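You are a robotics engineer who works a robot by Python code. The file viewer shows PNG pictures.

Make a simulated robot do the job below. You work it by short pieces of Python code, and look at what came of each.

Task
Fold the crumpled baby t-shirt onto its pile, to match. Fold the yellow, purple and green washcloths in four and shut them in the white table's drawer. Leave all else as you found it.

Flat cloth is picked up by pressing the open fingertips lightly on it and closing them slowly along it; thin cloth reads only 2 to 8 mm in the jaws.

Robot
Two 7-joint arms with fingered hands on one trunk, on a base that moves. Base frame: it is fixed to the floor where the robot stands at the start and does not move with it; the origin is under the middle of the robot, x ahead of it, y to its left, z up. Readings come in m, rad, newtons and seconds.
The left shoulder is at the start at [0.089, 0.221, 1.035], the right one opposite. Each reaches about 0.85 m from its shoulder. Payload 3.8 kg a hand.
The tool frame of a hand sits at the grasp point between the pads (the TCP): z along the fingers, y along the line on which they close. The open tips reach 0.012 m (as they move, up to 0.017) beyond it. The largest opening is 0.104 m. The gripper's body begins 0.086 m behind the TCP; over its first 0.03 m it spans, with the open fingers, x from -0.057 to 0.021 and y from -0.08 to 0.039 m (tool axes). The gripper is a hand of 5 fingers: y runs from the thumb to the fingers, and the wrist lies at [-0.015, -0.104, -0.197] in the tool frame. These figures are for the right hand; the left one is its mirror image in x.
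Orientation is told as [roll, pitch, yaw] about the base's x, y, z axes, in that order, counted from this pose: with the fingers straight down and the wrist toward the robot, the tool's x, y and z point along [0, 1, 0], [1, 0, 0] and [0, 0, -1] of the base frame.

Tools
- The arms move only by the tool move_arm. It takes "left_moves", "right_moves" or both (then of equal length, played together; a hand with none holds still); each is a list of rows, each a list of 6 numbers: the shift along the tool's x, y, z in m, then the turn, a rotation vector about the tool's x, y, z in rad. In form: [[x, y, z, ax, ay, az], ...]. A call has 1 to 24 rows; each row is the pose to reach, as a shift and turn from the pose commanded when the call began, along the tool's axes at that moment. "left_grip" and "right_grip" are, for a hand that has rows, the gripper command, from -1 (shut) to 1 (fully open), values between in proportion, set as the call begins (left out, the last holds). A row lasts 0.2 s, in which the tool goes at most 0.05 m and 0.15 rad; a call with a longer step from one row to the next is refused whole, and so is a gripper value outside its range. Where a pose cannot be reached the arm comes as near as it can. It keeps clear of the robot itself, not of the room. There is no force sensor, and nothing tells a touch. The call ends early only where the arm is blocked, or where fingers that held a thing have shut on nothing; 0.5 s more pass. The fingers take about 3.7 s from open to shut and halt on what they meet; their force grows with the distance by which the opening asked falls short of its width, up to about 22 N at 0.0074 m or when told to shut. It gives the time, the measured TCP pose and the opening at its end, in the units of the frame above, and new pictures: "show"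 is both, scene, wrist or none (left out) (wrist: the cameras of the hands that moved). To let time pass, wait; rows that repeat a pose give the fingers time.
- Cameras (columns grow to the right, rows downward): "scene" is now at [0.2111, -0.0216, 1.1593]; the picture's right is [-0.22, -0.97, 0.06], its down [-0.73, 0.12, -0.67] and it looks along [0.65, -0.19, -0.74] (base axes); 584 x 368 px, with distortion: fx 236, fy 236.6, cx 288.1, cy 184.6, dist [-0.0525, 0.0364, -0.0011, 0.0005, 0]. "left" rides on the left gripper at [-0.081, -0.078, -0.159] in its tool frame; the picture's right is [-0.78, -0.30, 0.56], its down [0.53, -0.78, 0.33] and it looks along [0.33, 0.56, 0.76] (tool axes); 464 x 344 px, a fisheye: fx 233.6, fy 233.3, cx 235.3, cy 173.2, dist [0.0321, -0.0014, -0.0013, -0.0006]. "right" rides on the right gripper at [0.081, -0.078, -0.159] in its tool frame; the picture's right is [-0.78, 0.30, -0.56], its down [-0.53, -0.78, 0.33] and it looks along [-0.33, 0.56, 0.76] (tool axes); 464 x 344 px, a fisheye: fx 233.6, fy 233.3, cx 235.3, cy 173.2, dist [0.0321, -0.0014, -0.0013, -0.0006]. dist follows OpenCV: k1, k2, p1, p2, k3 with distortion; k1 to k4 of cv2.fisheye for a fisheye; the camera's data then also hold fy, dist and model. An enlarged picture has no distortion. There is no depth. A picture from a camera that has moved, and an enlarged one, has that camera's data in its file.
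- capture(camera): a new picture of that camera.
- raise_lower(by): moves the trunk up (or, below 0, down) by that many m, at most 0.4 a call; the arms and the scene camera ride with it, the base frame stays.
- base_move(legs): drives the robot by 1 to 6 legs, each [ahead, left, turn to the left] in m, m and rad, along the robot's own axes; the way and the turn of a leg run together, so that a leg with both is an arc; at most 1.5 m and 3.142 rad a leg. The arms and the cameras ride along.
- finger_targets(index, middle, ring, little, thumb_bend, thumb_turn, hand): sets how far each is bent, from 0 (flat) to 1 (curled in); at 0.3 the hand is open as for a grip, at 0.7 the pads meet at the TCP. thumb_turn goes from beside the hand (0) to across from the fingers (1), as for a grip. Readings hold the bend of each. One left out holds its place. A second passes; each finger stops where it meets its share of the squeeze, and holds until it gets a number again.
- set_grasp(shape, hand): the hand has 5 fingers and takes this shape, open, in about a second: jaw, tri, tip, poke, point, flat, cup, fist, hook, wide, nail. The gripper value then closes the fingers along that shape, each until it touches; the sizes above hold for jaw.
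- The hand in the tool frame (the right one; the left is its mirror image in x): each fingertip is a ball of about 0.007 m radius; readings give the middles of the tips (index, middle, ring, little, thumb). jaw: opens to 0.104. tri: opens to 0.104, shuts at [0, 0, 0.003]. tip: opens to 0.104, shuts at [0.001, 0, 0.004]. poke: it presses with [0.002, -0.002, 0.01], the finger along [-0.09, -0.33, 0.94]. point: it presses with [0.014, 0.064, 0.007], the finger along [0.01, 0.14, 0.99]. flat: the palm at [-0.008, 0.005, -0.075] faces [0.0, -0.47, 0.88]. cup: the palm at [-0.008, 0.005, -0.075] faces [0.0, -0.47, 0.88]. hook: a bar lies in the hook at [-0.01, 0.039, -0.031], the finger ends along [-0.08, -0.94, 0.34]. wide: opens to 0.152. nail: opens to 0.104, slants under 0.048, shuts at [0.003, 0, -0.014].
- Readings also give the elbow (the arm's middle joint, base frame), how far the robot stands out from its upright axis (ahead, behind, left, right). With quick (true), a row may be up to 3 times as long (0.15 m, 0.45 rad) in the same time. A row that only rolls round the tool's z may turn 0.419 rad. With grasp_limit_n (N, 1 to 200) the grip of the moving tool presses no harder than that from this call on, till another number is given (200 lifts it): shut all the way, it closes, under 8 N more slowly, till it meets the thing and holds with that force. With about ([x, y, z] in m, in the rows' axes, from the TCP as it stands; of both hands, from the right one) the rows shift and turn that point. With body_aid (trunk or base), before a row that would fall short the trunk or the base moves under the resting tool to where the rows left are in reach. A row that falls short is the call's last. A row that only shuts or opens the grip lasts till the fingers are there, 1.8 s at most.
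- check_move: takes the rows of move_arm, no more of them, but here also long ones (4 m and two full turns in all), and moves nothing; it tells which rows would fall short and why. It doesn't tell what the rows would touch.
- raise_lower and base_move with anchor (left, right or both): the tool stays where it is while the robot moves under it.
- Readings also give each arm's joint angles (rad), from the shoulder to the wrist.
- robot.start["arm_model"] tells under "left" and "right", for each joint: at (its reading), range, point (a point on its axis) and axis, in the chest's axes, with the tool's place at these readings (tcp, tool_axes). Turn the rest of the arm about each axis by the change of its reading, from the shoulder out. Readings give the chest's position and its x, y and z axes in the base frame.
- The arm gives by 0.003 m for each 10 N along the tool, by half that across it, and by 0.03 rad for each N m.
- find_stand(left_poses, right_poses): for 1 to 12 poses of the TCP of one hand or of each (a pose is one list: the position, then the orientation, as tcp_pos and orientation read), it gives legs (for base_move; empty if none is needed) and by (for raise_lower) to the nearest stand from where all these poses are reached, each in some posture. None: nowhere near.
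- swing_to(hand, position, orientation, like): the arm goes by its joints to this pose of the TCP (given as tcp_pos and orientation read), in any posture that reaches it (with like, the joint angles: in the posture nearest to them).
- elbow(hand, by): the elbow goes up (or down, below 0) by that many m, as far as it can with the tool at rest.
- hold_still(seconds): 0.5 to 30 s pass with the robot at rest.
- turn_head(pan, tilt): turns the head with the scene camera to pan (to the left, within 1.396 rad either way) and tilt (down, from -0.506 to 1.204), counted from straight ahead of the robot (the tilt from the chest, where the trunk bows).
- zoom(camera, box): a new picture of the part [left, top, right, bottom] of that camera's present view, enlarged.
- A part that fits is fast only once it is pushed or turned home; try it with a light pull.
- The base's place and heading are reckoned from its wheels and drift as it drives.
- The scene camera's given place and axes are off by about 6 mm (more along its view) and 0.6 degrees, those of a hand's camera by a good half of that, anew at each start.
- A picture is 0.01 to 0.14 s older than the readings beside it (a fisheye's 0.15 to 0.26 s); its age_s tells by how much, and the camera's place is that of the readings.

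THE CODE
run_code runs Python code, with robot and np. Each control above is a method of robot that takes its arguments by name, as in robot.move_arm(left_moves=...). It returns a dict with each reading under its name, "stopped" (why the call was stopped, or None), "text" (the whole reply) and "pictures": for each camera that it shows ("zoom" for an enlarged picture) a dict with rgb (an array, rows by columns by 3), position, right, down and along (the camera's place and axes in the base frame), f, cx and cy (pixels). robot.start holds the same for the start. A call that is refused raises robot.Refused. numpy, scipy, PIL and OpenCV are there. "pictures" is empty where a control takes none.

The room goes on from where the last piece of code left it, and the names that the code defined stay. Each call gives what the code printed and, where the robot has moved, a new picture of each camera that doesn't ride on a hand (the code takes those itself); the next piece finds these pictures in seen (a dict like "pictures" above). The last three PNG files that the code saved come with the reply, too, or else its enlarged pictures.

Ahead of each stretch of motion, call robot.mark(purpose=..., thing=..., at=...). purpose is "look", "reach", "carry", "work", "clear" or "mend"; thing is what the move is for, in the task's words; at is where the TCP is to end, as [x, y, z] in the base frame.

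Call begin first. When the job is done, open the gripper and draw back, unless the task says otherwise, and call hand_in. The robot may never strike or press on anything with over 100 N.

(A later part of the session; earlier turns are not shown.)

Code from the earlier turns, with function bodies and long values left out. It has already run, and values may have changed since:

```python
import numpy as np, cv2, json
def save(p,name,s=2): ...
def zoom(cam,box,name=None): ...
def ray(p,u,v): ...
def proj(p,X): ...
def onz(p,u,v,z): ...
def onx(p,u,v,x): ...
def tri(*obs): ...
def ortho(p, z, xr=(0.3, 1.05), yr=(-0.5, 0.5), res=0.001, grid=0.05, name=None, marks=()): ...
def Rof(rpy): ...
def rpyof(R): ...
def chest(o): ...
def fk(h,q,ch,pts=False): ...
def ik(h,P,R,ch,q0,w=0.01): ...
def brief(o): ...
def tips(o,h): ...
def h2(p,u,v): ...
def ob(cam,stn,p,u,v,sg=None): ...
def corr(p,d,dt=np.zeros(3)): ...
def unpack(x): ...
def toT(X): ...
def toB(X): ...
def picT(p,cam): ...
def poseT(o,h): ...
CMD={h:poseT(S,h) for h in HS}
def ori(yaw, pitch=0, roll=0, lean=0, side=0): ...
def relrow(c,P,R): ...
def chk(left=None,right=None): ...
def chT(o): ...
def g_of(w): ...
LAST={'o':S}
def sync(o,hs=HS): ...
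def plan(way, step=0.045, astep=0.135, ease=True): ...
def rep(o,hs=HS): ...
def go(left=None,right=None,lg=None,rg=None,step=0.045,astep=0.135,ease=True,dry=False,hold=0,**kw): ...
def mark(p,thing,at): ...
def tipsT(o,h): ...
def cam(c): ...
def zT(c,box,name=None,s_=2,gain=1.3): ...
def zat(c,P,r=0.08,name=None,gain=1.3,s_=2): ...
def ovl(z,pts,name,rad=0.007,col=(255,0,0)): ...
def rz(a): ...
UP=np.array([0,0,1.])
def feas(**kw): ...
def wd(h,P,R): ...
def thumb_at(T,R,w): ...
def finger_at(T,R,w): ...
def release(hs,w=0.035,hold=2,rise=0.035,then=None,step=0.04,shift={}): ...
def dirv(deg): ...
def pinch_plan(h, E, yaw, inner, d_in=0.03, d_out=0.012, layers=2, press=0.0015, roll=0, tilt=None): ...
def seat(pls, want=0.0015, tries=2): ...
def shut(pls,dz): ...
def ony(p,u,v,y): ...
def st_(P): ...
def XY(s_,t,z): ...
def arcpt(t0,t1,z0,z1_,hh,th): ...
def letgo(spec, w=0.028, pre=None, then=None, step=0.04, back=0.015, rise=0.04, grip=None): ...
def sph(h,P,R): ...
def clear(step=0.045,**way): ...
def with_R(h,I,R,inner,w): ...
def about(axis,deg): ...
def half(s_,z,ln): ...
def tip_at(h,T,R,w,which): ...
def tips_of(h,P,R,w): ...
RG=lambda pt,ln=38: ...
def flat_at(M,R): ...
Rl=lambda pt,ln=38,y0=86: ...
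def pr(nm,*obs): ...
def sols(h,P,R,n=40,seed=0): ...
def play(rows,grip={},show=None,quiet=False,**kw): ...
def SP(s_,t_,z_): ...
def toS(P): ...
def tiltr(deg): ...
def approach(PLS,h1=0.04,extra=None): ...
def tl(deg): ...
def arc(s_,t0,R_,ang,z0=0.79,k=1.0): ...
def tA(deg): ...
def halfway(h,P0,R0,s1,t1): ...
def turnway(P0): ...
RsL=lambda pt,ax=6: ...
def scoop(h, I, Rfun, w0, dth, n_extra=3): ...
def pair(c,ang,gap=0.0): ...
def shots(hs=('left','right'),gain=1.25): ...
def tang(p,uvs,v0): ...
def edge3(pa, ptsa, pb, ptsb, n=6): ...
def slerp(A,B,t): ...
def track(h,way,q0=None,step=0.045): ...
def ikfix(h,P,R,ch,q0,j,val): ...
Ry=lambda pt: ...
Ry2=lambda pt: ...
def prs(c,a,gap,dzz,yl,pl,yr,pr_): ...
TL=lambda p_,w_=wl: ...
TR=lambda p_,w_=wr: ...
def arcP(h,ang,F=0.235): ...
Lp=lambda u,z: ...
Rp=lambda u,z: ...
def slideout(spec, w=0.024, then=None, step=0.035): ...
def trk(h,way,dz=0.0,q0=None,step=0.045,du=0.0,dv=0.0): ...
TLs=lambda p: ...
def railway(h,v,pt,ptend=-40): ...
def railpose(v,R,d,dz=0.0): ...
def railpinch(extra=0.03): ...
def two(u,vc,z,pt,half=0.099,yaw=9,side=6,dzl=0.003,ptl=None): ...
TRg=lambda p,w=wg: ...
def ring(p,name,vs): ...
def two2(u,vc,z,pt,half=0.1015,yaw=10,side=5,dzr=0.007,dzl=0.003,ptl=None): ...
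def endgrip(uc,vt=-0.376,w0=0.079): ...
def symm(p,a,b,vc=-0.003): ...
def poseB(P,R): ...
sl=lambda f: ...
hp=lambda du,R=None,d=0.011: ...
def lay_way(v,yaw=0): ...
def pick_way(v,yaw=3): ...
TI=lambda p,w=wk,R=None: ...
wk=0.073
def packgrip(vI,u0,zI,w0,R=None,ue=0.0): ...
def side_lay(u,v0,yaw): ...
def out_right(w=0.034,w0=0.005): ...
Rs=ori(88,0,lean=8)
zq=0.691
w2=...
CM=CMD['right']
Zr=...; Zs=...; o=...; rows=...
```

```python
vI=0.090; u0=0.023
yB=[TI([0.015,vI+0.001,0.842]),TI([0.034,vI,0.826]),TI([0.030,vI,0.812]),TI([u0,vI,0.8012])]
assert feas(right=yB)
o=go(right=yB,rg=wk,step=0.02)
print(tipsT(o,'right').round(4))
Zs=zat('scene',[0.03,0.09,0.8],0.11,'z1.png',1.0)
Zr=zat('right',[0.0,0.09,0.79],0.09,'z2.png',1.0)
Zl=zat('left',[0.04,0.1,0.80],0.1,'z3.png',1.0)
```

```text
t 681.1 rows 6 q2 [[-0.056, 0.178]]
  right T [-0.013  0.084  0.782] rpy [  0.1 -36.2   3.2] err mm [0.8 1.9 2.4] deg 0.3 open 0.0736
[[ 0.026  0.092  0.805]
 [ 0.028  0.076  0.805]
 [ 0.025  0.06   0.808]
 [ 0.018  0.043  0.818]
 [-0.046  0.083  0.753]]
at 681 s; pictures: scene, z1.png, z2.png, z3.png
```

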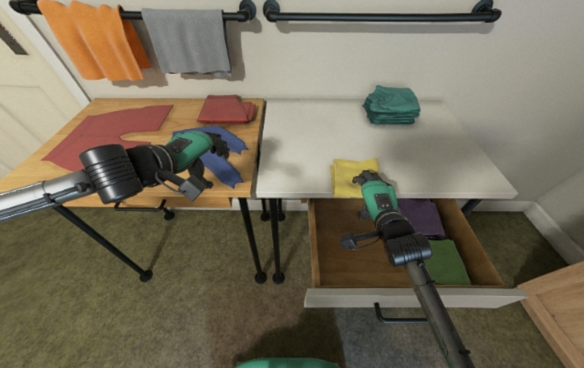

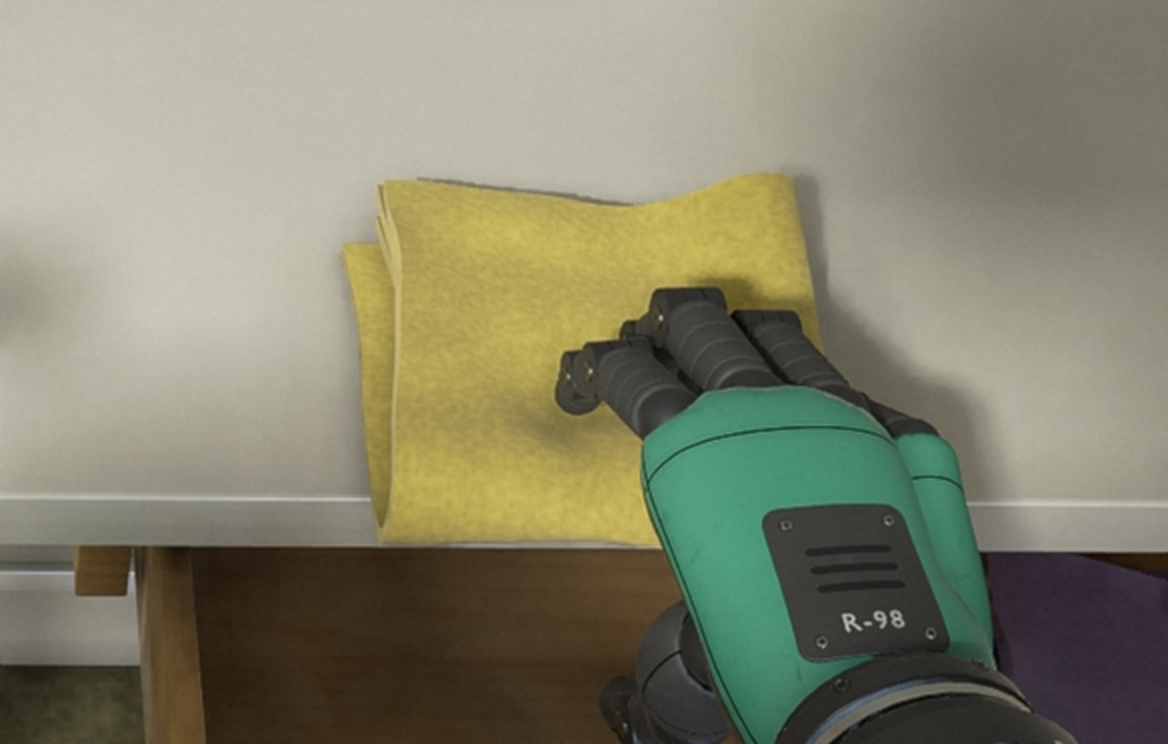

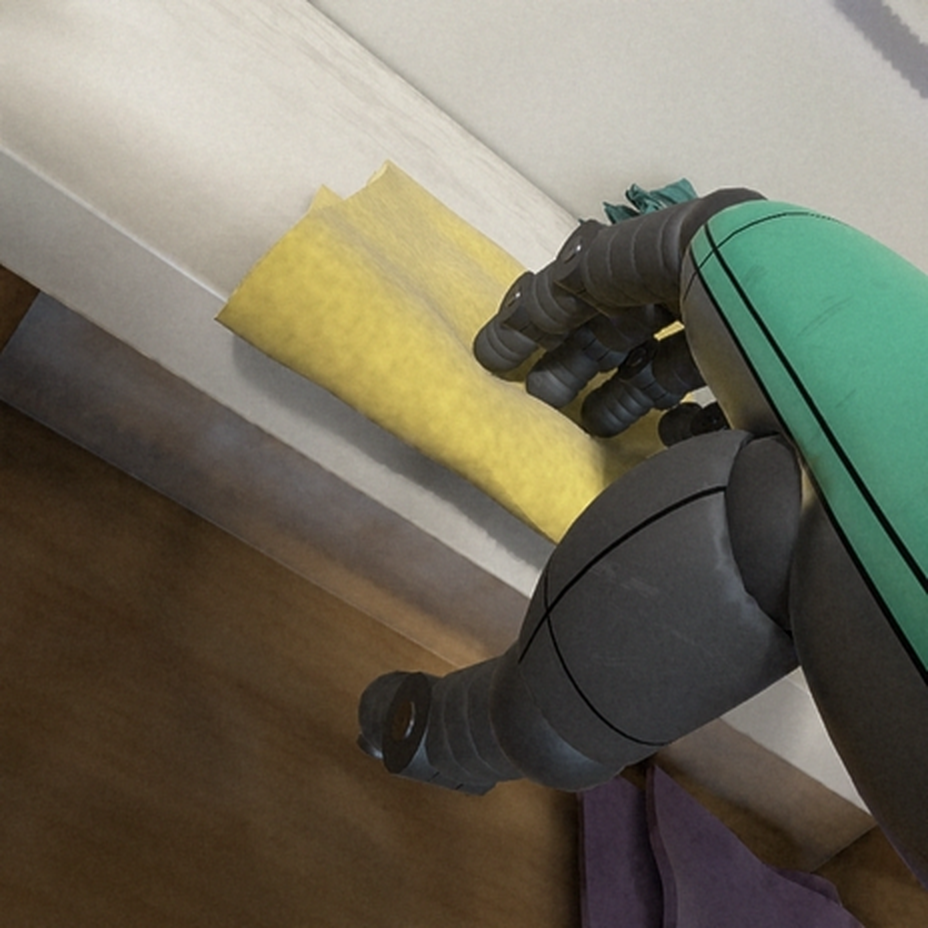

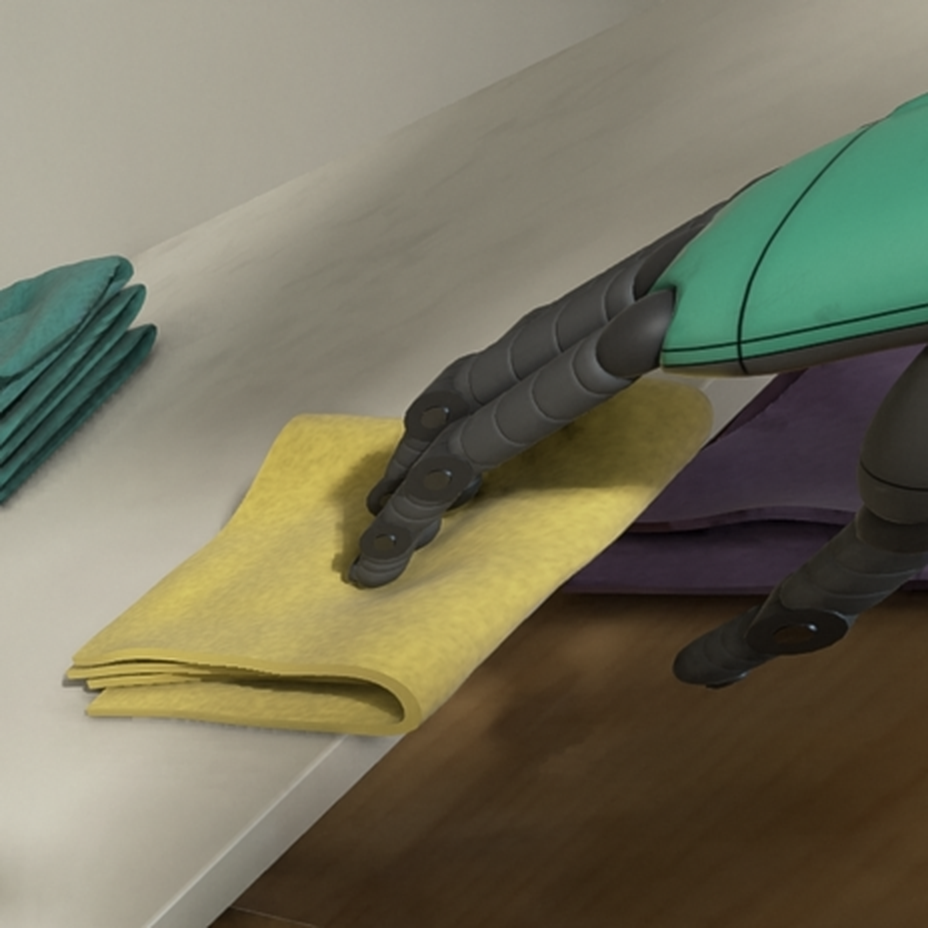

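```python
rows=packgrip(vI,u0,0.8022,0.074)
assert chk(right=rows).startswith('every')
o=play({'right':rows},{'right':0.0},grasp_limit_n=14)
t=tipsT(o,'right'); print(t.round(4), np.linalg.norm(t[:4]-t[4],axis=1).round(4), o['right_bend'])
Zs=zat('scene',[0.0,0.09,0.8],0.11,'z1.png',1.0)
Zl=zat('left',[0.0,0.1,0.80],0.1,'z3.png',1.0)
```

```text
t 684.5 rows 14 q2 [[-0.037, 0.234]]
  right T [-0.012  0.085  0.806] rpy [ -0.  -36.2   2.9] err mm [0.3 1.9 0.9] deg 0.3 open 0.0011
[[-0.002  0.091  0.807]
 [-0.002  0.074  0.807]
 [-0.008  0.057  0.807]
 [ 0.018  0.044  0.841]
 [-0.022  0.084  0.793]] [0.026 0.027 0.034 0.075] [0.65, 0.68, 0.71, 0.44, 0.67, 1.0]
at 685 s; pictures: scene, z1.png, z3.png
```

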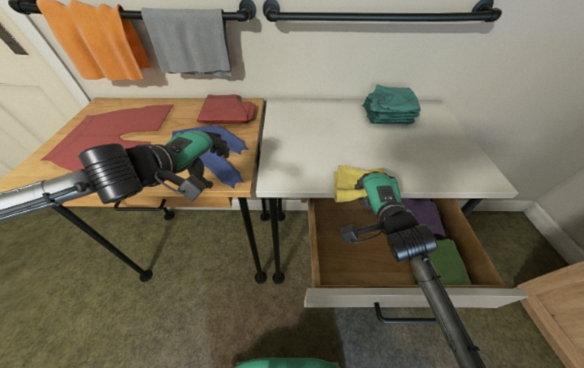

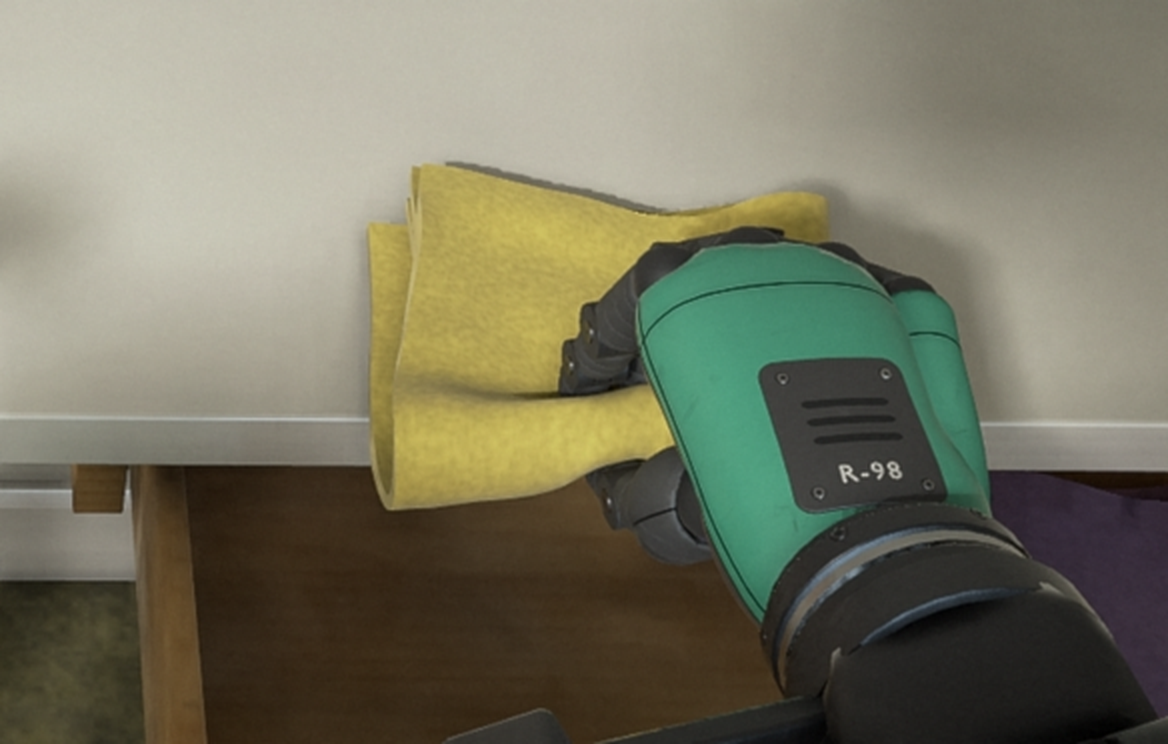

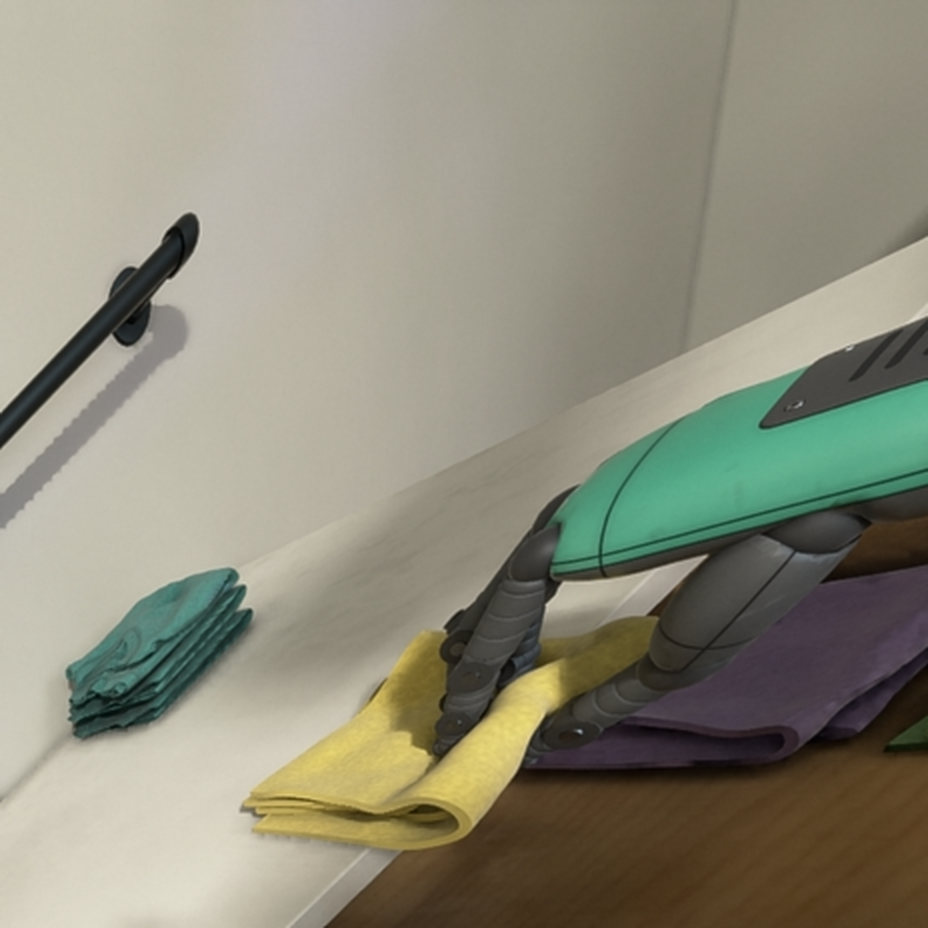

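```python
cA=[(np.array([-0.032,0.085,0.838]),ori(3,-33)),(np.array([-0.075,0.087,0.861]),ori(7,-23)),(np.array([-0.12,0.096,0.86]),ori(30,-9)),(np.array([-0.143,0.122,0.828]),ori(84,2))]
assert feas(right=cA); T_=trk('right',cA,step=0.03); print(T_[::2].round(2)); clear(right=cA)
assert T_[:,3].max()<2.49
mark('carry','yellow washcloth',[-0.146,0.01,0.701])
o=go(right=cA,step=0.03,astep=0.11)
t=tipsT(o,'right'); print(np.linalg.norm(t[:4]-t[4],axis=1).round(4), o['right_bend'])
Zs=zat('scene',CMD['right'][0]-UP*0.05,0.11,'z1.png',1.2)
Zr=zat('right',CMD['right'][0]-UP*0.05,0.12,'z2.png',1.2)
```

```text
[[-0.04  0.26 -0.16  2.06 -0.12 -0.61  0.35  0.    0.  ]
 [-0.05  0.36 -0.15  2.28  0.06 -0.93  0.31  0.    0.  ]
 [-0.03  0.52 -0.1   2.35  0.38 -1.1   0.18  0.    0.  ]
 [ 0.05  0.64 -0.09  2.32  0.69 -1.22  0.02  0.    0.  ]
 [ 0.13  0.71 -0.12  2.26  0.93 -1.25 -0.21  0.    0.  ]
 [ 0.22  0.74 -0.19  2.17  1.1  -1.32 -0.45  0.    0.  ]
 [ 0.34  0.72 -0.29  2.07  1.22 -1.43 -0.67  0.    0.  ]
 [ 0.44  0.69 -0.37  1.98  1.27 -1.52 -0.83  0.    0.  ]]
hands 0.199 1 [5, 5] rail/cloths (0.385, 13, 1) table (0.036, 0, 15) rows 14
t 689.1 rows 18 q2 [[0.463, 0.723]]
  right T [-0.143  0.124  0.828] rpy [ 0.   2.1 84. ] err mm [ 0.5  2.  -0. ] deg 0.1 open 0.0017
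[0.022 0.022 0.033 0.072] [0.68, 0.71, 0.72, 0.46, 0.66, 1.0]
at 690 s; pictures: scene, z1.png, z2.png
```

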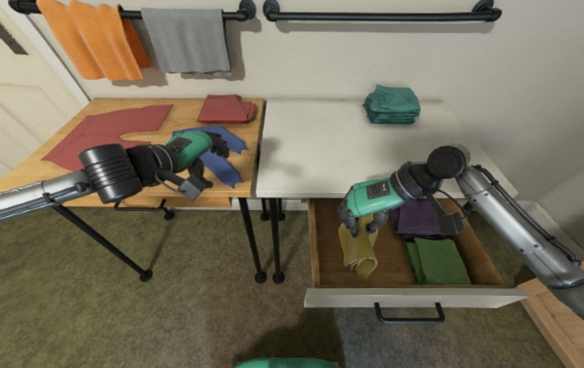

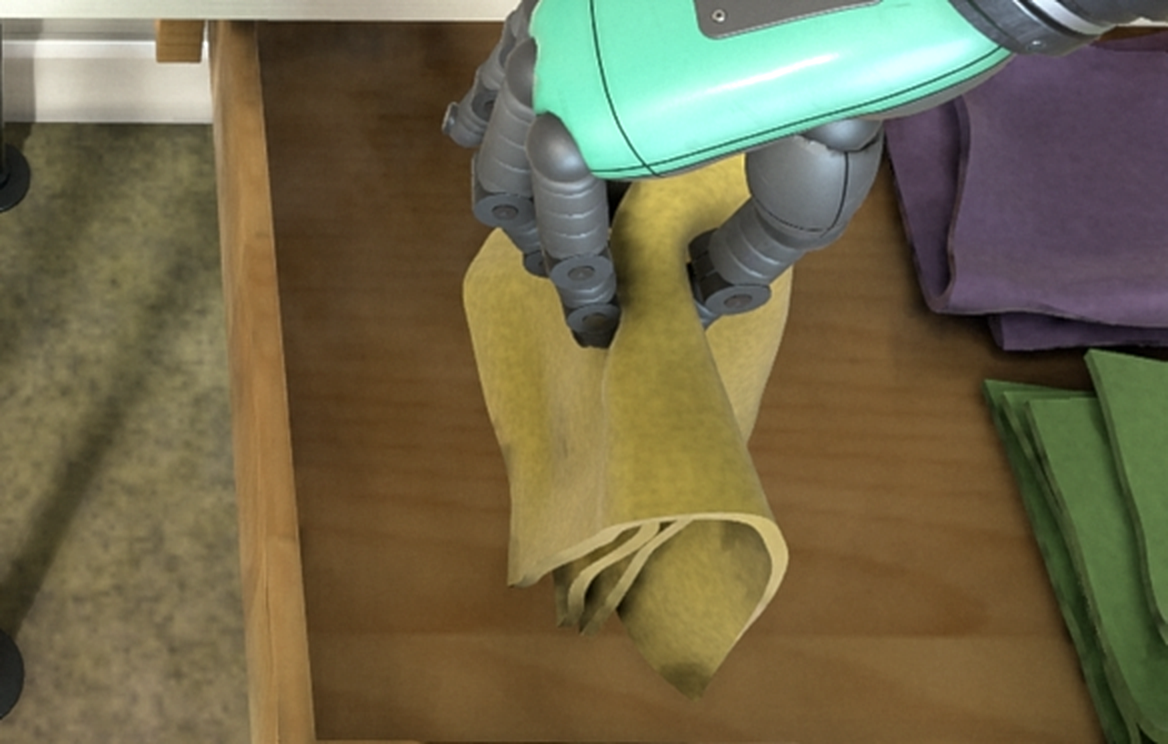

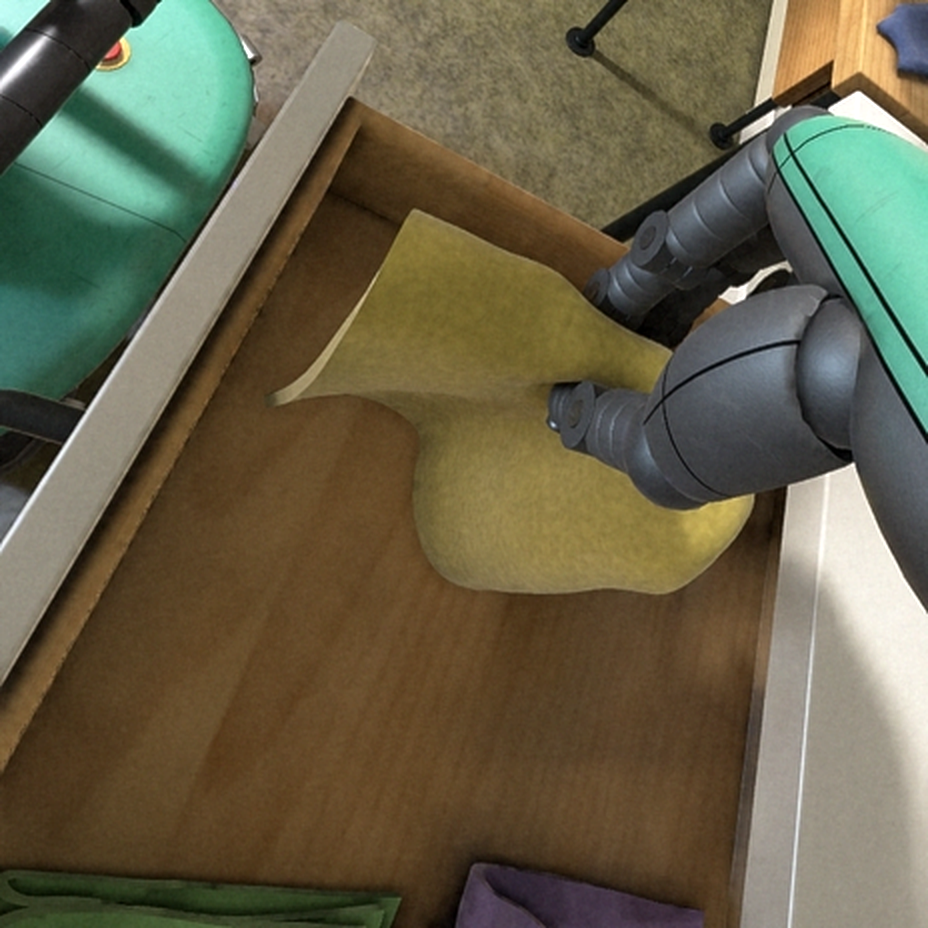

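```python
o=robot.finger_targets(middle=0.60,ring=0.55,hand='right'); LAST['o']=o
t=tipsT(o,'right'); print(np.linalg.norm(t[:4]-t[4],axis=1).round(4), o['right_bend'])
Zs=zat('scene',CMD['right'][0]-UP*0.05,0.11,'z1.png',1.2)
Zr=zat('right',CMD['right'][0]-UP*0.05,0.12,'z2.png',1.2)
Zl=zat('left',CMD['right'][0]-UP*0.05,0.12,'z3.png',1.2)
```

```text
[0.022 0.035 0.038 0.071] [0.67, 0.6, 0.65, 0.45, 0.66, 1.0]
at 693 s; pictures: scene, z1.png, z2.png, z3.png
```

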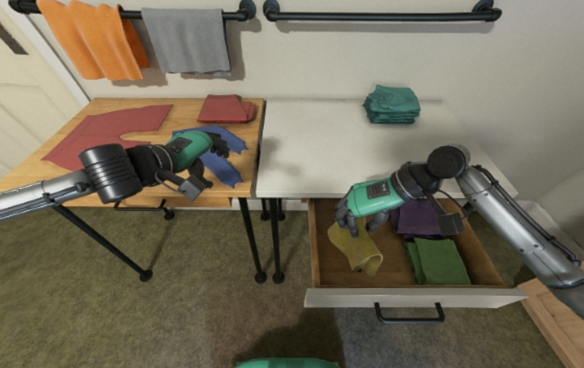

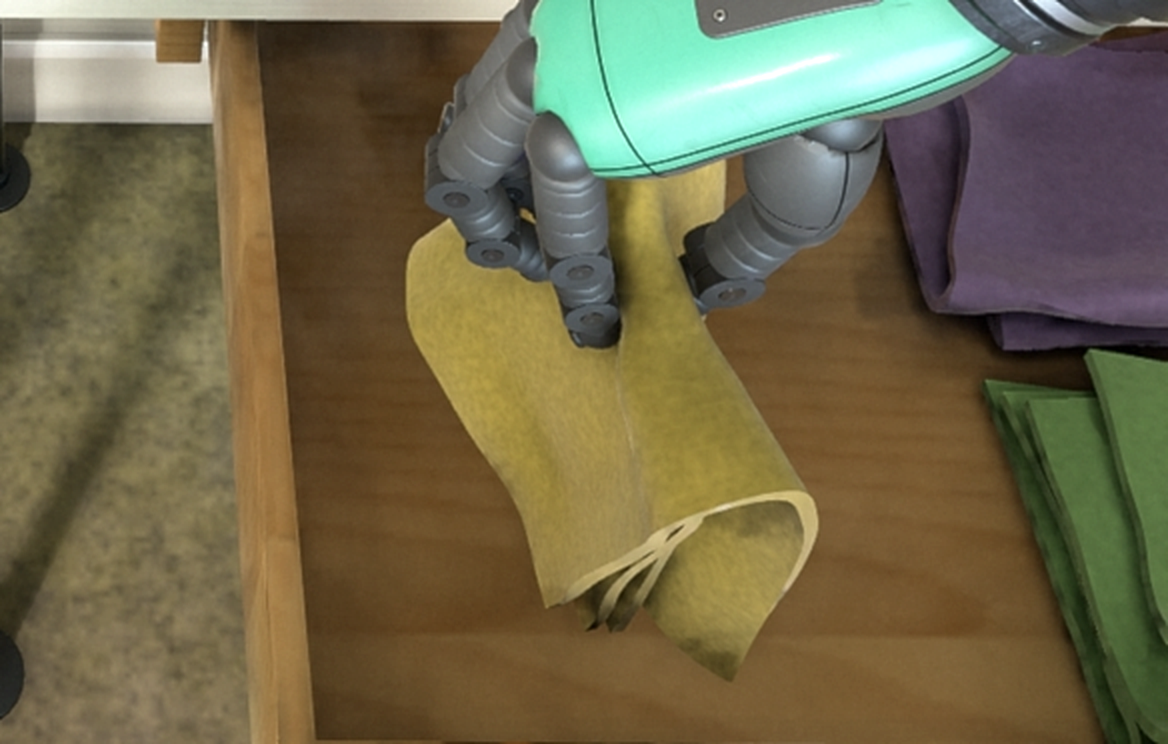

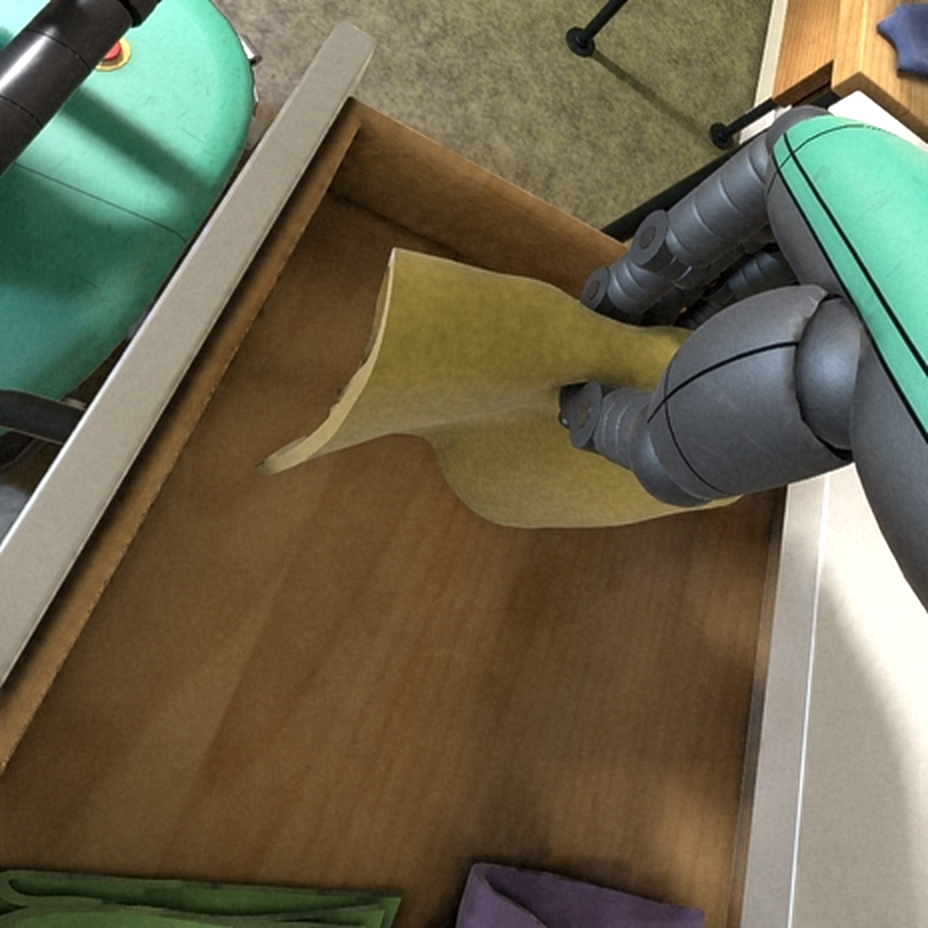

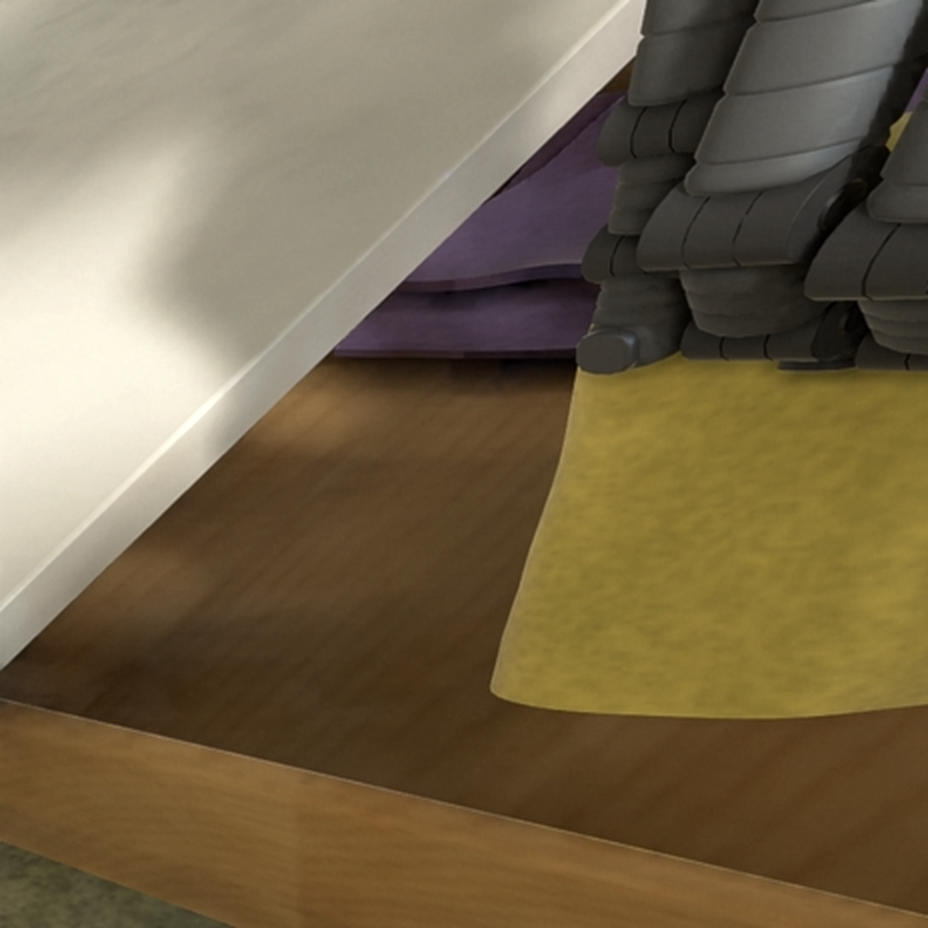

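```python
pr('F2near',(Zs,795,493),(Zr,394,249))
pr('bot corner',(Zs,731,681),(Zr,262,468))
pr('2nd',(Zs,610,630),(Zr,335,400))
pr('topF1',(Zs,408,270),(Zl,495,690))
for z_ in (0.72,0.74): print(z_,onz(Zr,500,524,z_).round(3),onz(Zr,425,436,z_).round(3),onz(Zs,547,607,z_).round(3))
for z_ in (0.79,0.81,0.83): print(z_,onz(Zr,735,500,z_).round(3),onz(Zs,722,165,z_).round(3))
print(onz(Zs,986,381,0.675).round(3),onz(Zs,1075,640,0.675).round(3),onz(Zs,935,308,0.685).round(3))
```

```text
F2near [-0.215  0.108  0.867] [3. 3.]
bot corner [-0.203  0.076  0.709] [1.6 1.6]
2nd [-0.189  0.107  0.707] [0.5 0.5]
topF1 [-0.084  0.158  0.732] [1.6 1.6]
0.72 [-0.111  0.082  0.72 ] [-0.153  0.104  0.72 ] [-0.187  0.128  0.72 ]
0.74 [-0.12  0.08  0.74] [-0.159  0.101  0.74 ] [-0.195  0.133  0.74 ]
0.79 [-0.053  0.107  0.79 ] [-0.08   0.071  0.79 ]
0.81 [-0.071  0.103  0.81 ] [-0.094  0.079  0.81 ]
0.83 [-0.089  0.098  0.83 ] [-0.107  0.088  0.83 ]
[-0.092 -0.048  0.675] [-0.181 -0.047  0.675] [-0.07  -0.034  0.685]
at 693 s; pictures: none, as the robot has not moved
```

```python
uY=-0.143; yw=81
pre=[(np.array([uY,0.150,0.817]),ori(82,2)),(np.array([uY,0.166,0.801]),ori(yw,0))]
L_=[(np.array([uY,0.160,0.788]),ori(yw,-3)),(np.array([uY,0.122,0.778]),ori(yw,-7)),(np.array([uY,0.078,0.762]),ori(yw,-14)),(np.array([uY,0.047,0.739]),ori(yw,-21)),(np.array([uY,0.024,0.717]),ori(yw,-27)),(np.array([uY,0.006,0.701]),ori(yw,-31))]
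assert feas(right=pre+L_)
o=go(right=pre+L_[:3],step=0.016)
Zs=zat('scene',CMD['right'][0]+np.array([0,0.03,-0.05]),0.11,'z1.png',1.3)
Zr=zat('right',CMD['right'][0]-UP*0.05,0.12,'z2.png',1.3)
```

```text
t 696.0 rows 11 q2 [[0.188, 0.75]]
  right T [-0.142  0.08   0.762] rpy [  0.1 -13.9  81.2] err mm [0.5 1.5 0.3] deg 0.3 open 0.0057
at 696 s; pictures: scene, z1.png, z2.png
```

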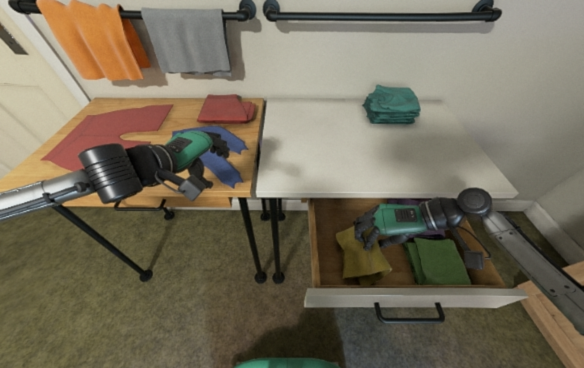

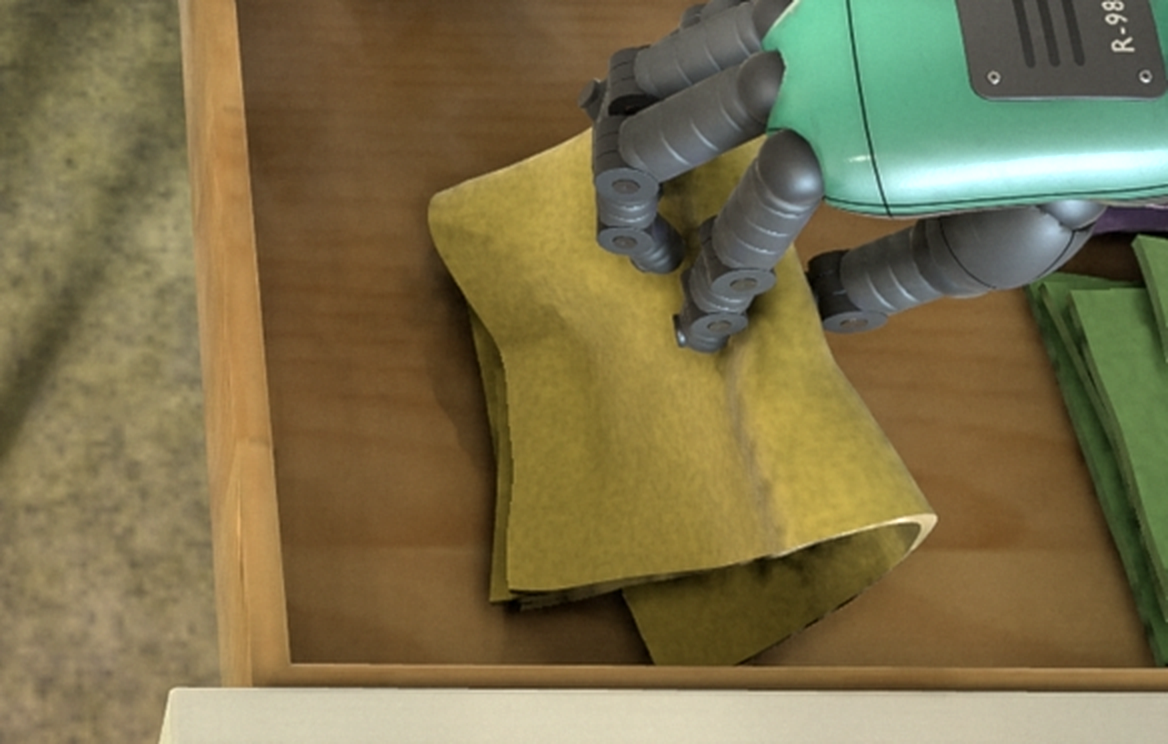

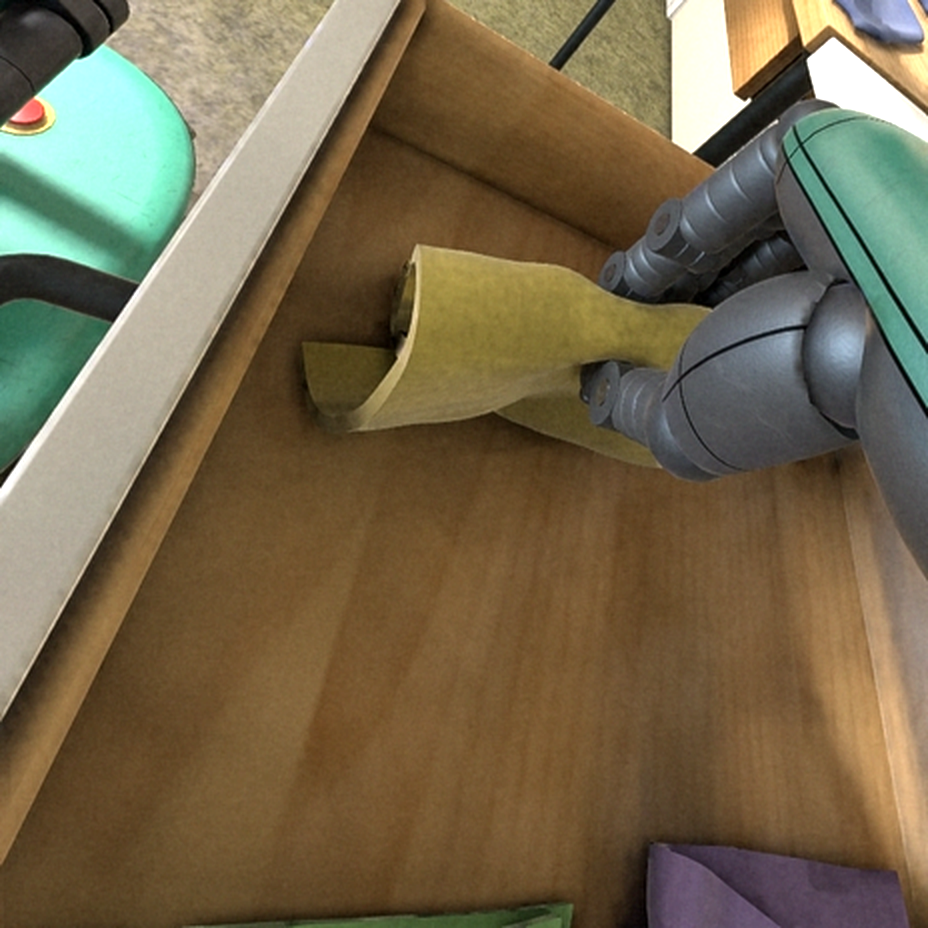

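```python
print(onz(Zr,303,343,0.674).round(3),onz(Zr,335,432,0.678).round(3),onz(Zs,623,592,0.674).round(3),onz(Zs,492,600,0.682).round(3),onz(Zs,510,588,0.69).round(3),onz(Zs,520,608,0.676).round(3))
pr('F2near',(Zs,934,516),(Zr,416,246))
```

```text
[-0.214  0.089  0.674] [-0.195  0.062  0.678] [-0.191  0.097  0.674] [-0.196  0.136  0.682] [-0.195  0.133  0.69 ] [-0.196  0.128  0.676]
F2near [-0.214  0.057  0.792] [0.4 0.4]
at 696 s; pictures: none, as the robot has not moved
```

```python
L2=[(P+np.array([d,0,0]),R) for (P,R),d in zip(L_[3:],(0.002,0.003,0.003))]
o=go(right=L2,step=0.016)
print(tipsT(o,'right').round(3))
Zs=zat('scene',CMD['right'][0]+np.array([0,0.03,-0.02]),0.11,'z1.png',1.4)
Zr=zat('right',CMD['right'][0],0.11,'z2.png',1.5)
Zl=zat('left',CMD['right'][0]+np.array([0,0.05,-0.02]),0.11,'z3.png',1.4)
```

```text
t 698.0 rows 7 q2 [[0.222, 0.642]]
  right T [-0.14   0.008  0.701] rpy [  0.1 -31.   81. ] err mm [-0.   1.9  0.3] deg 0.1 open 0.0057
[[-0.146  0.019  0.7  ]
 [-0.126  0.025  0.708]
 [-0.11   0.027  0.715]
 [-0.094  0.03   0.732]
 [-0.141  0.     0.694]]
at 698 s; pictures: scene, z1.png, z2.png, z3.png
```

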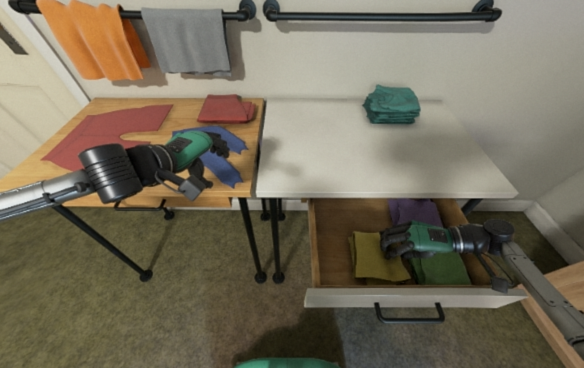

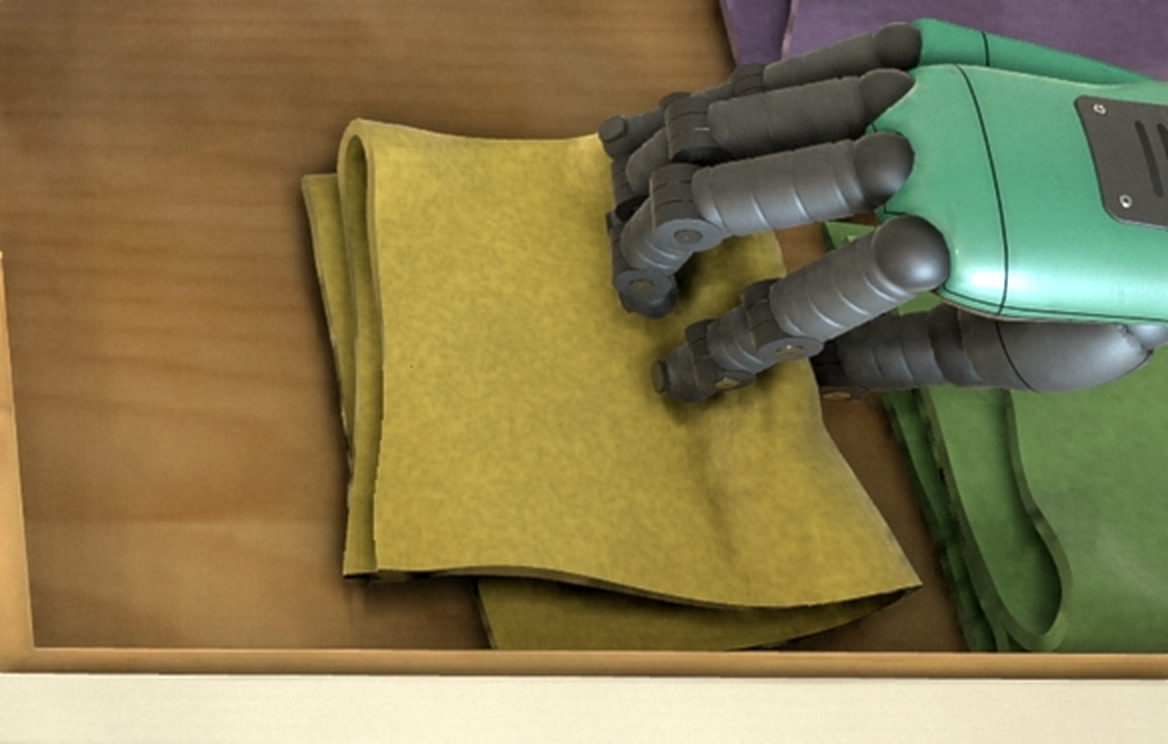

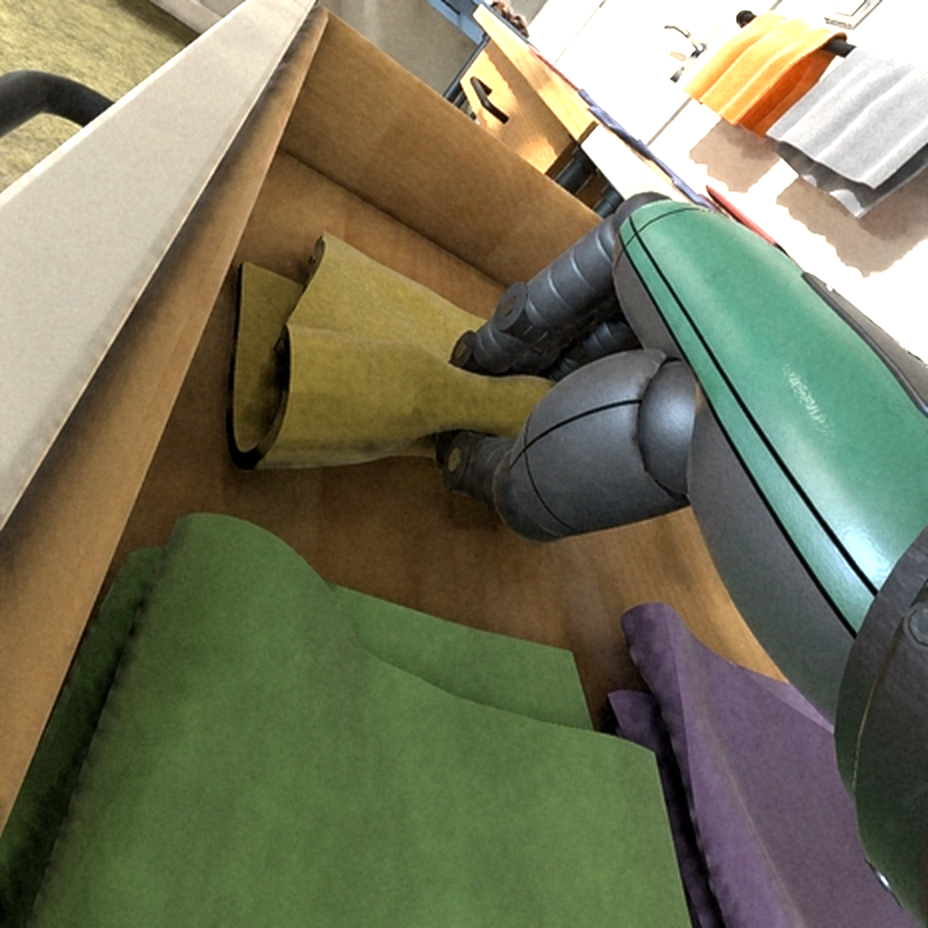

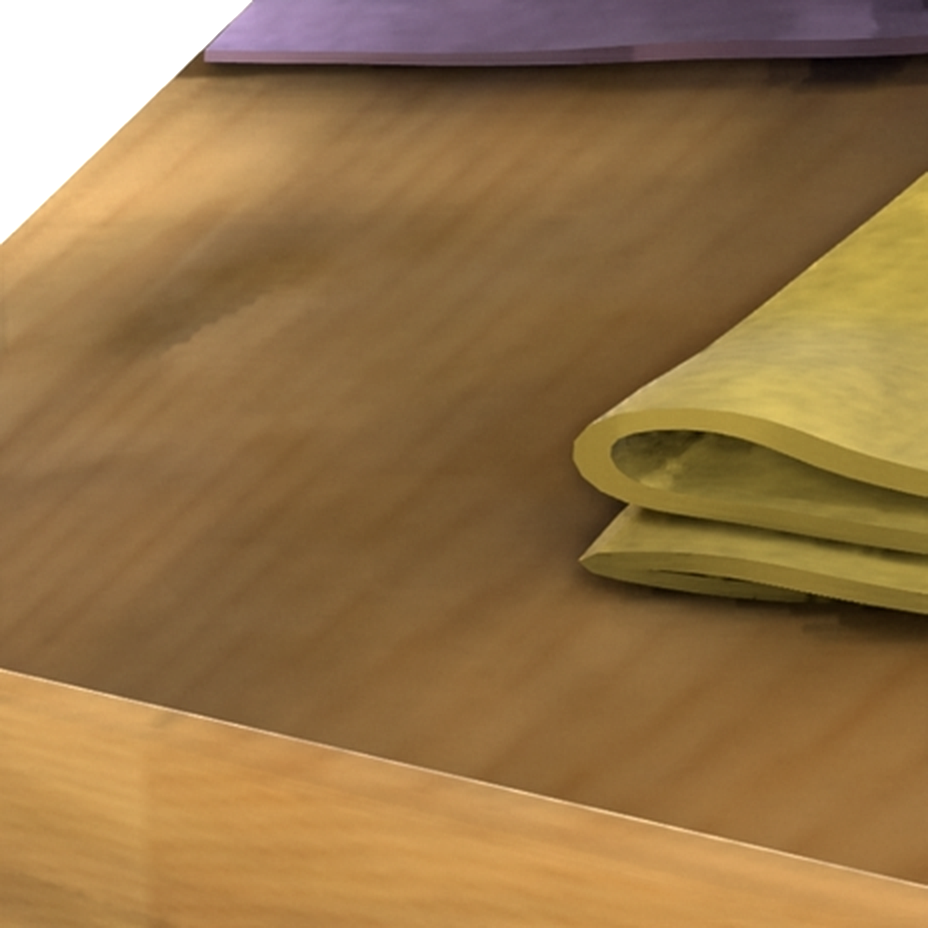

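```python
for z_ in (0.672,0.676): print(z_,onz(Zr,243,263,z_).round(3),onz(Zr,243,465,z_).round(3),onz(Zs,476,582,z_).round(3),onz(Zs,494,647,z_).round(3),onz(Zs,303,176,z_).round(3))
pr('top corner',(Zs,378,570),(Zr,325,233))
pr('F2near',(Zs,920,586),(Zr,268,452))
pr('F1 bottom',(Zs,303,176),(Zl,581,560))
pr('F1 top',(Zs,352,124),(Zl,577,445))
print(onz(Zs,344,574,0.682).round(3),onz(Zs,370,584,0.677).round(3))
Z1=zat('right',[-0.2,0.02,0.69],0.05,'z1.png',2.0)
Z2=zat('scene',[-0.19,0.04,0.69],0.06,'z2.png',1.9)
```

```text
0.672 [-0.215  0.07   0.672] [-0.199 -0.018  0.672] [-0.193  0.076  0.672] [-0.209  0.075  0.672] [-0.075  0.1    0.672]
0.676 [-0.216  0.064  0.676] [-0.2   -0.021  0.676] [-0.194  0.077  0.676] [-0.211  0.076  0.676] [-0.078  0.102  0.676]
top corner [-0.191  0.103  0.683] [2.1 2.1]
F2near [-0.201 -0.03   0.692] [0.2 0.2]
F1 bottom [-0.076  0.101  0.674] [0. 0.]
F1 top [-0.069  0.089  0.69 ] [0.1 0.1]
[-0.194  0.112  0.682] [-0.195  0.105  0.677]
at 698 s; pictures: z1.png, z2.png
```

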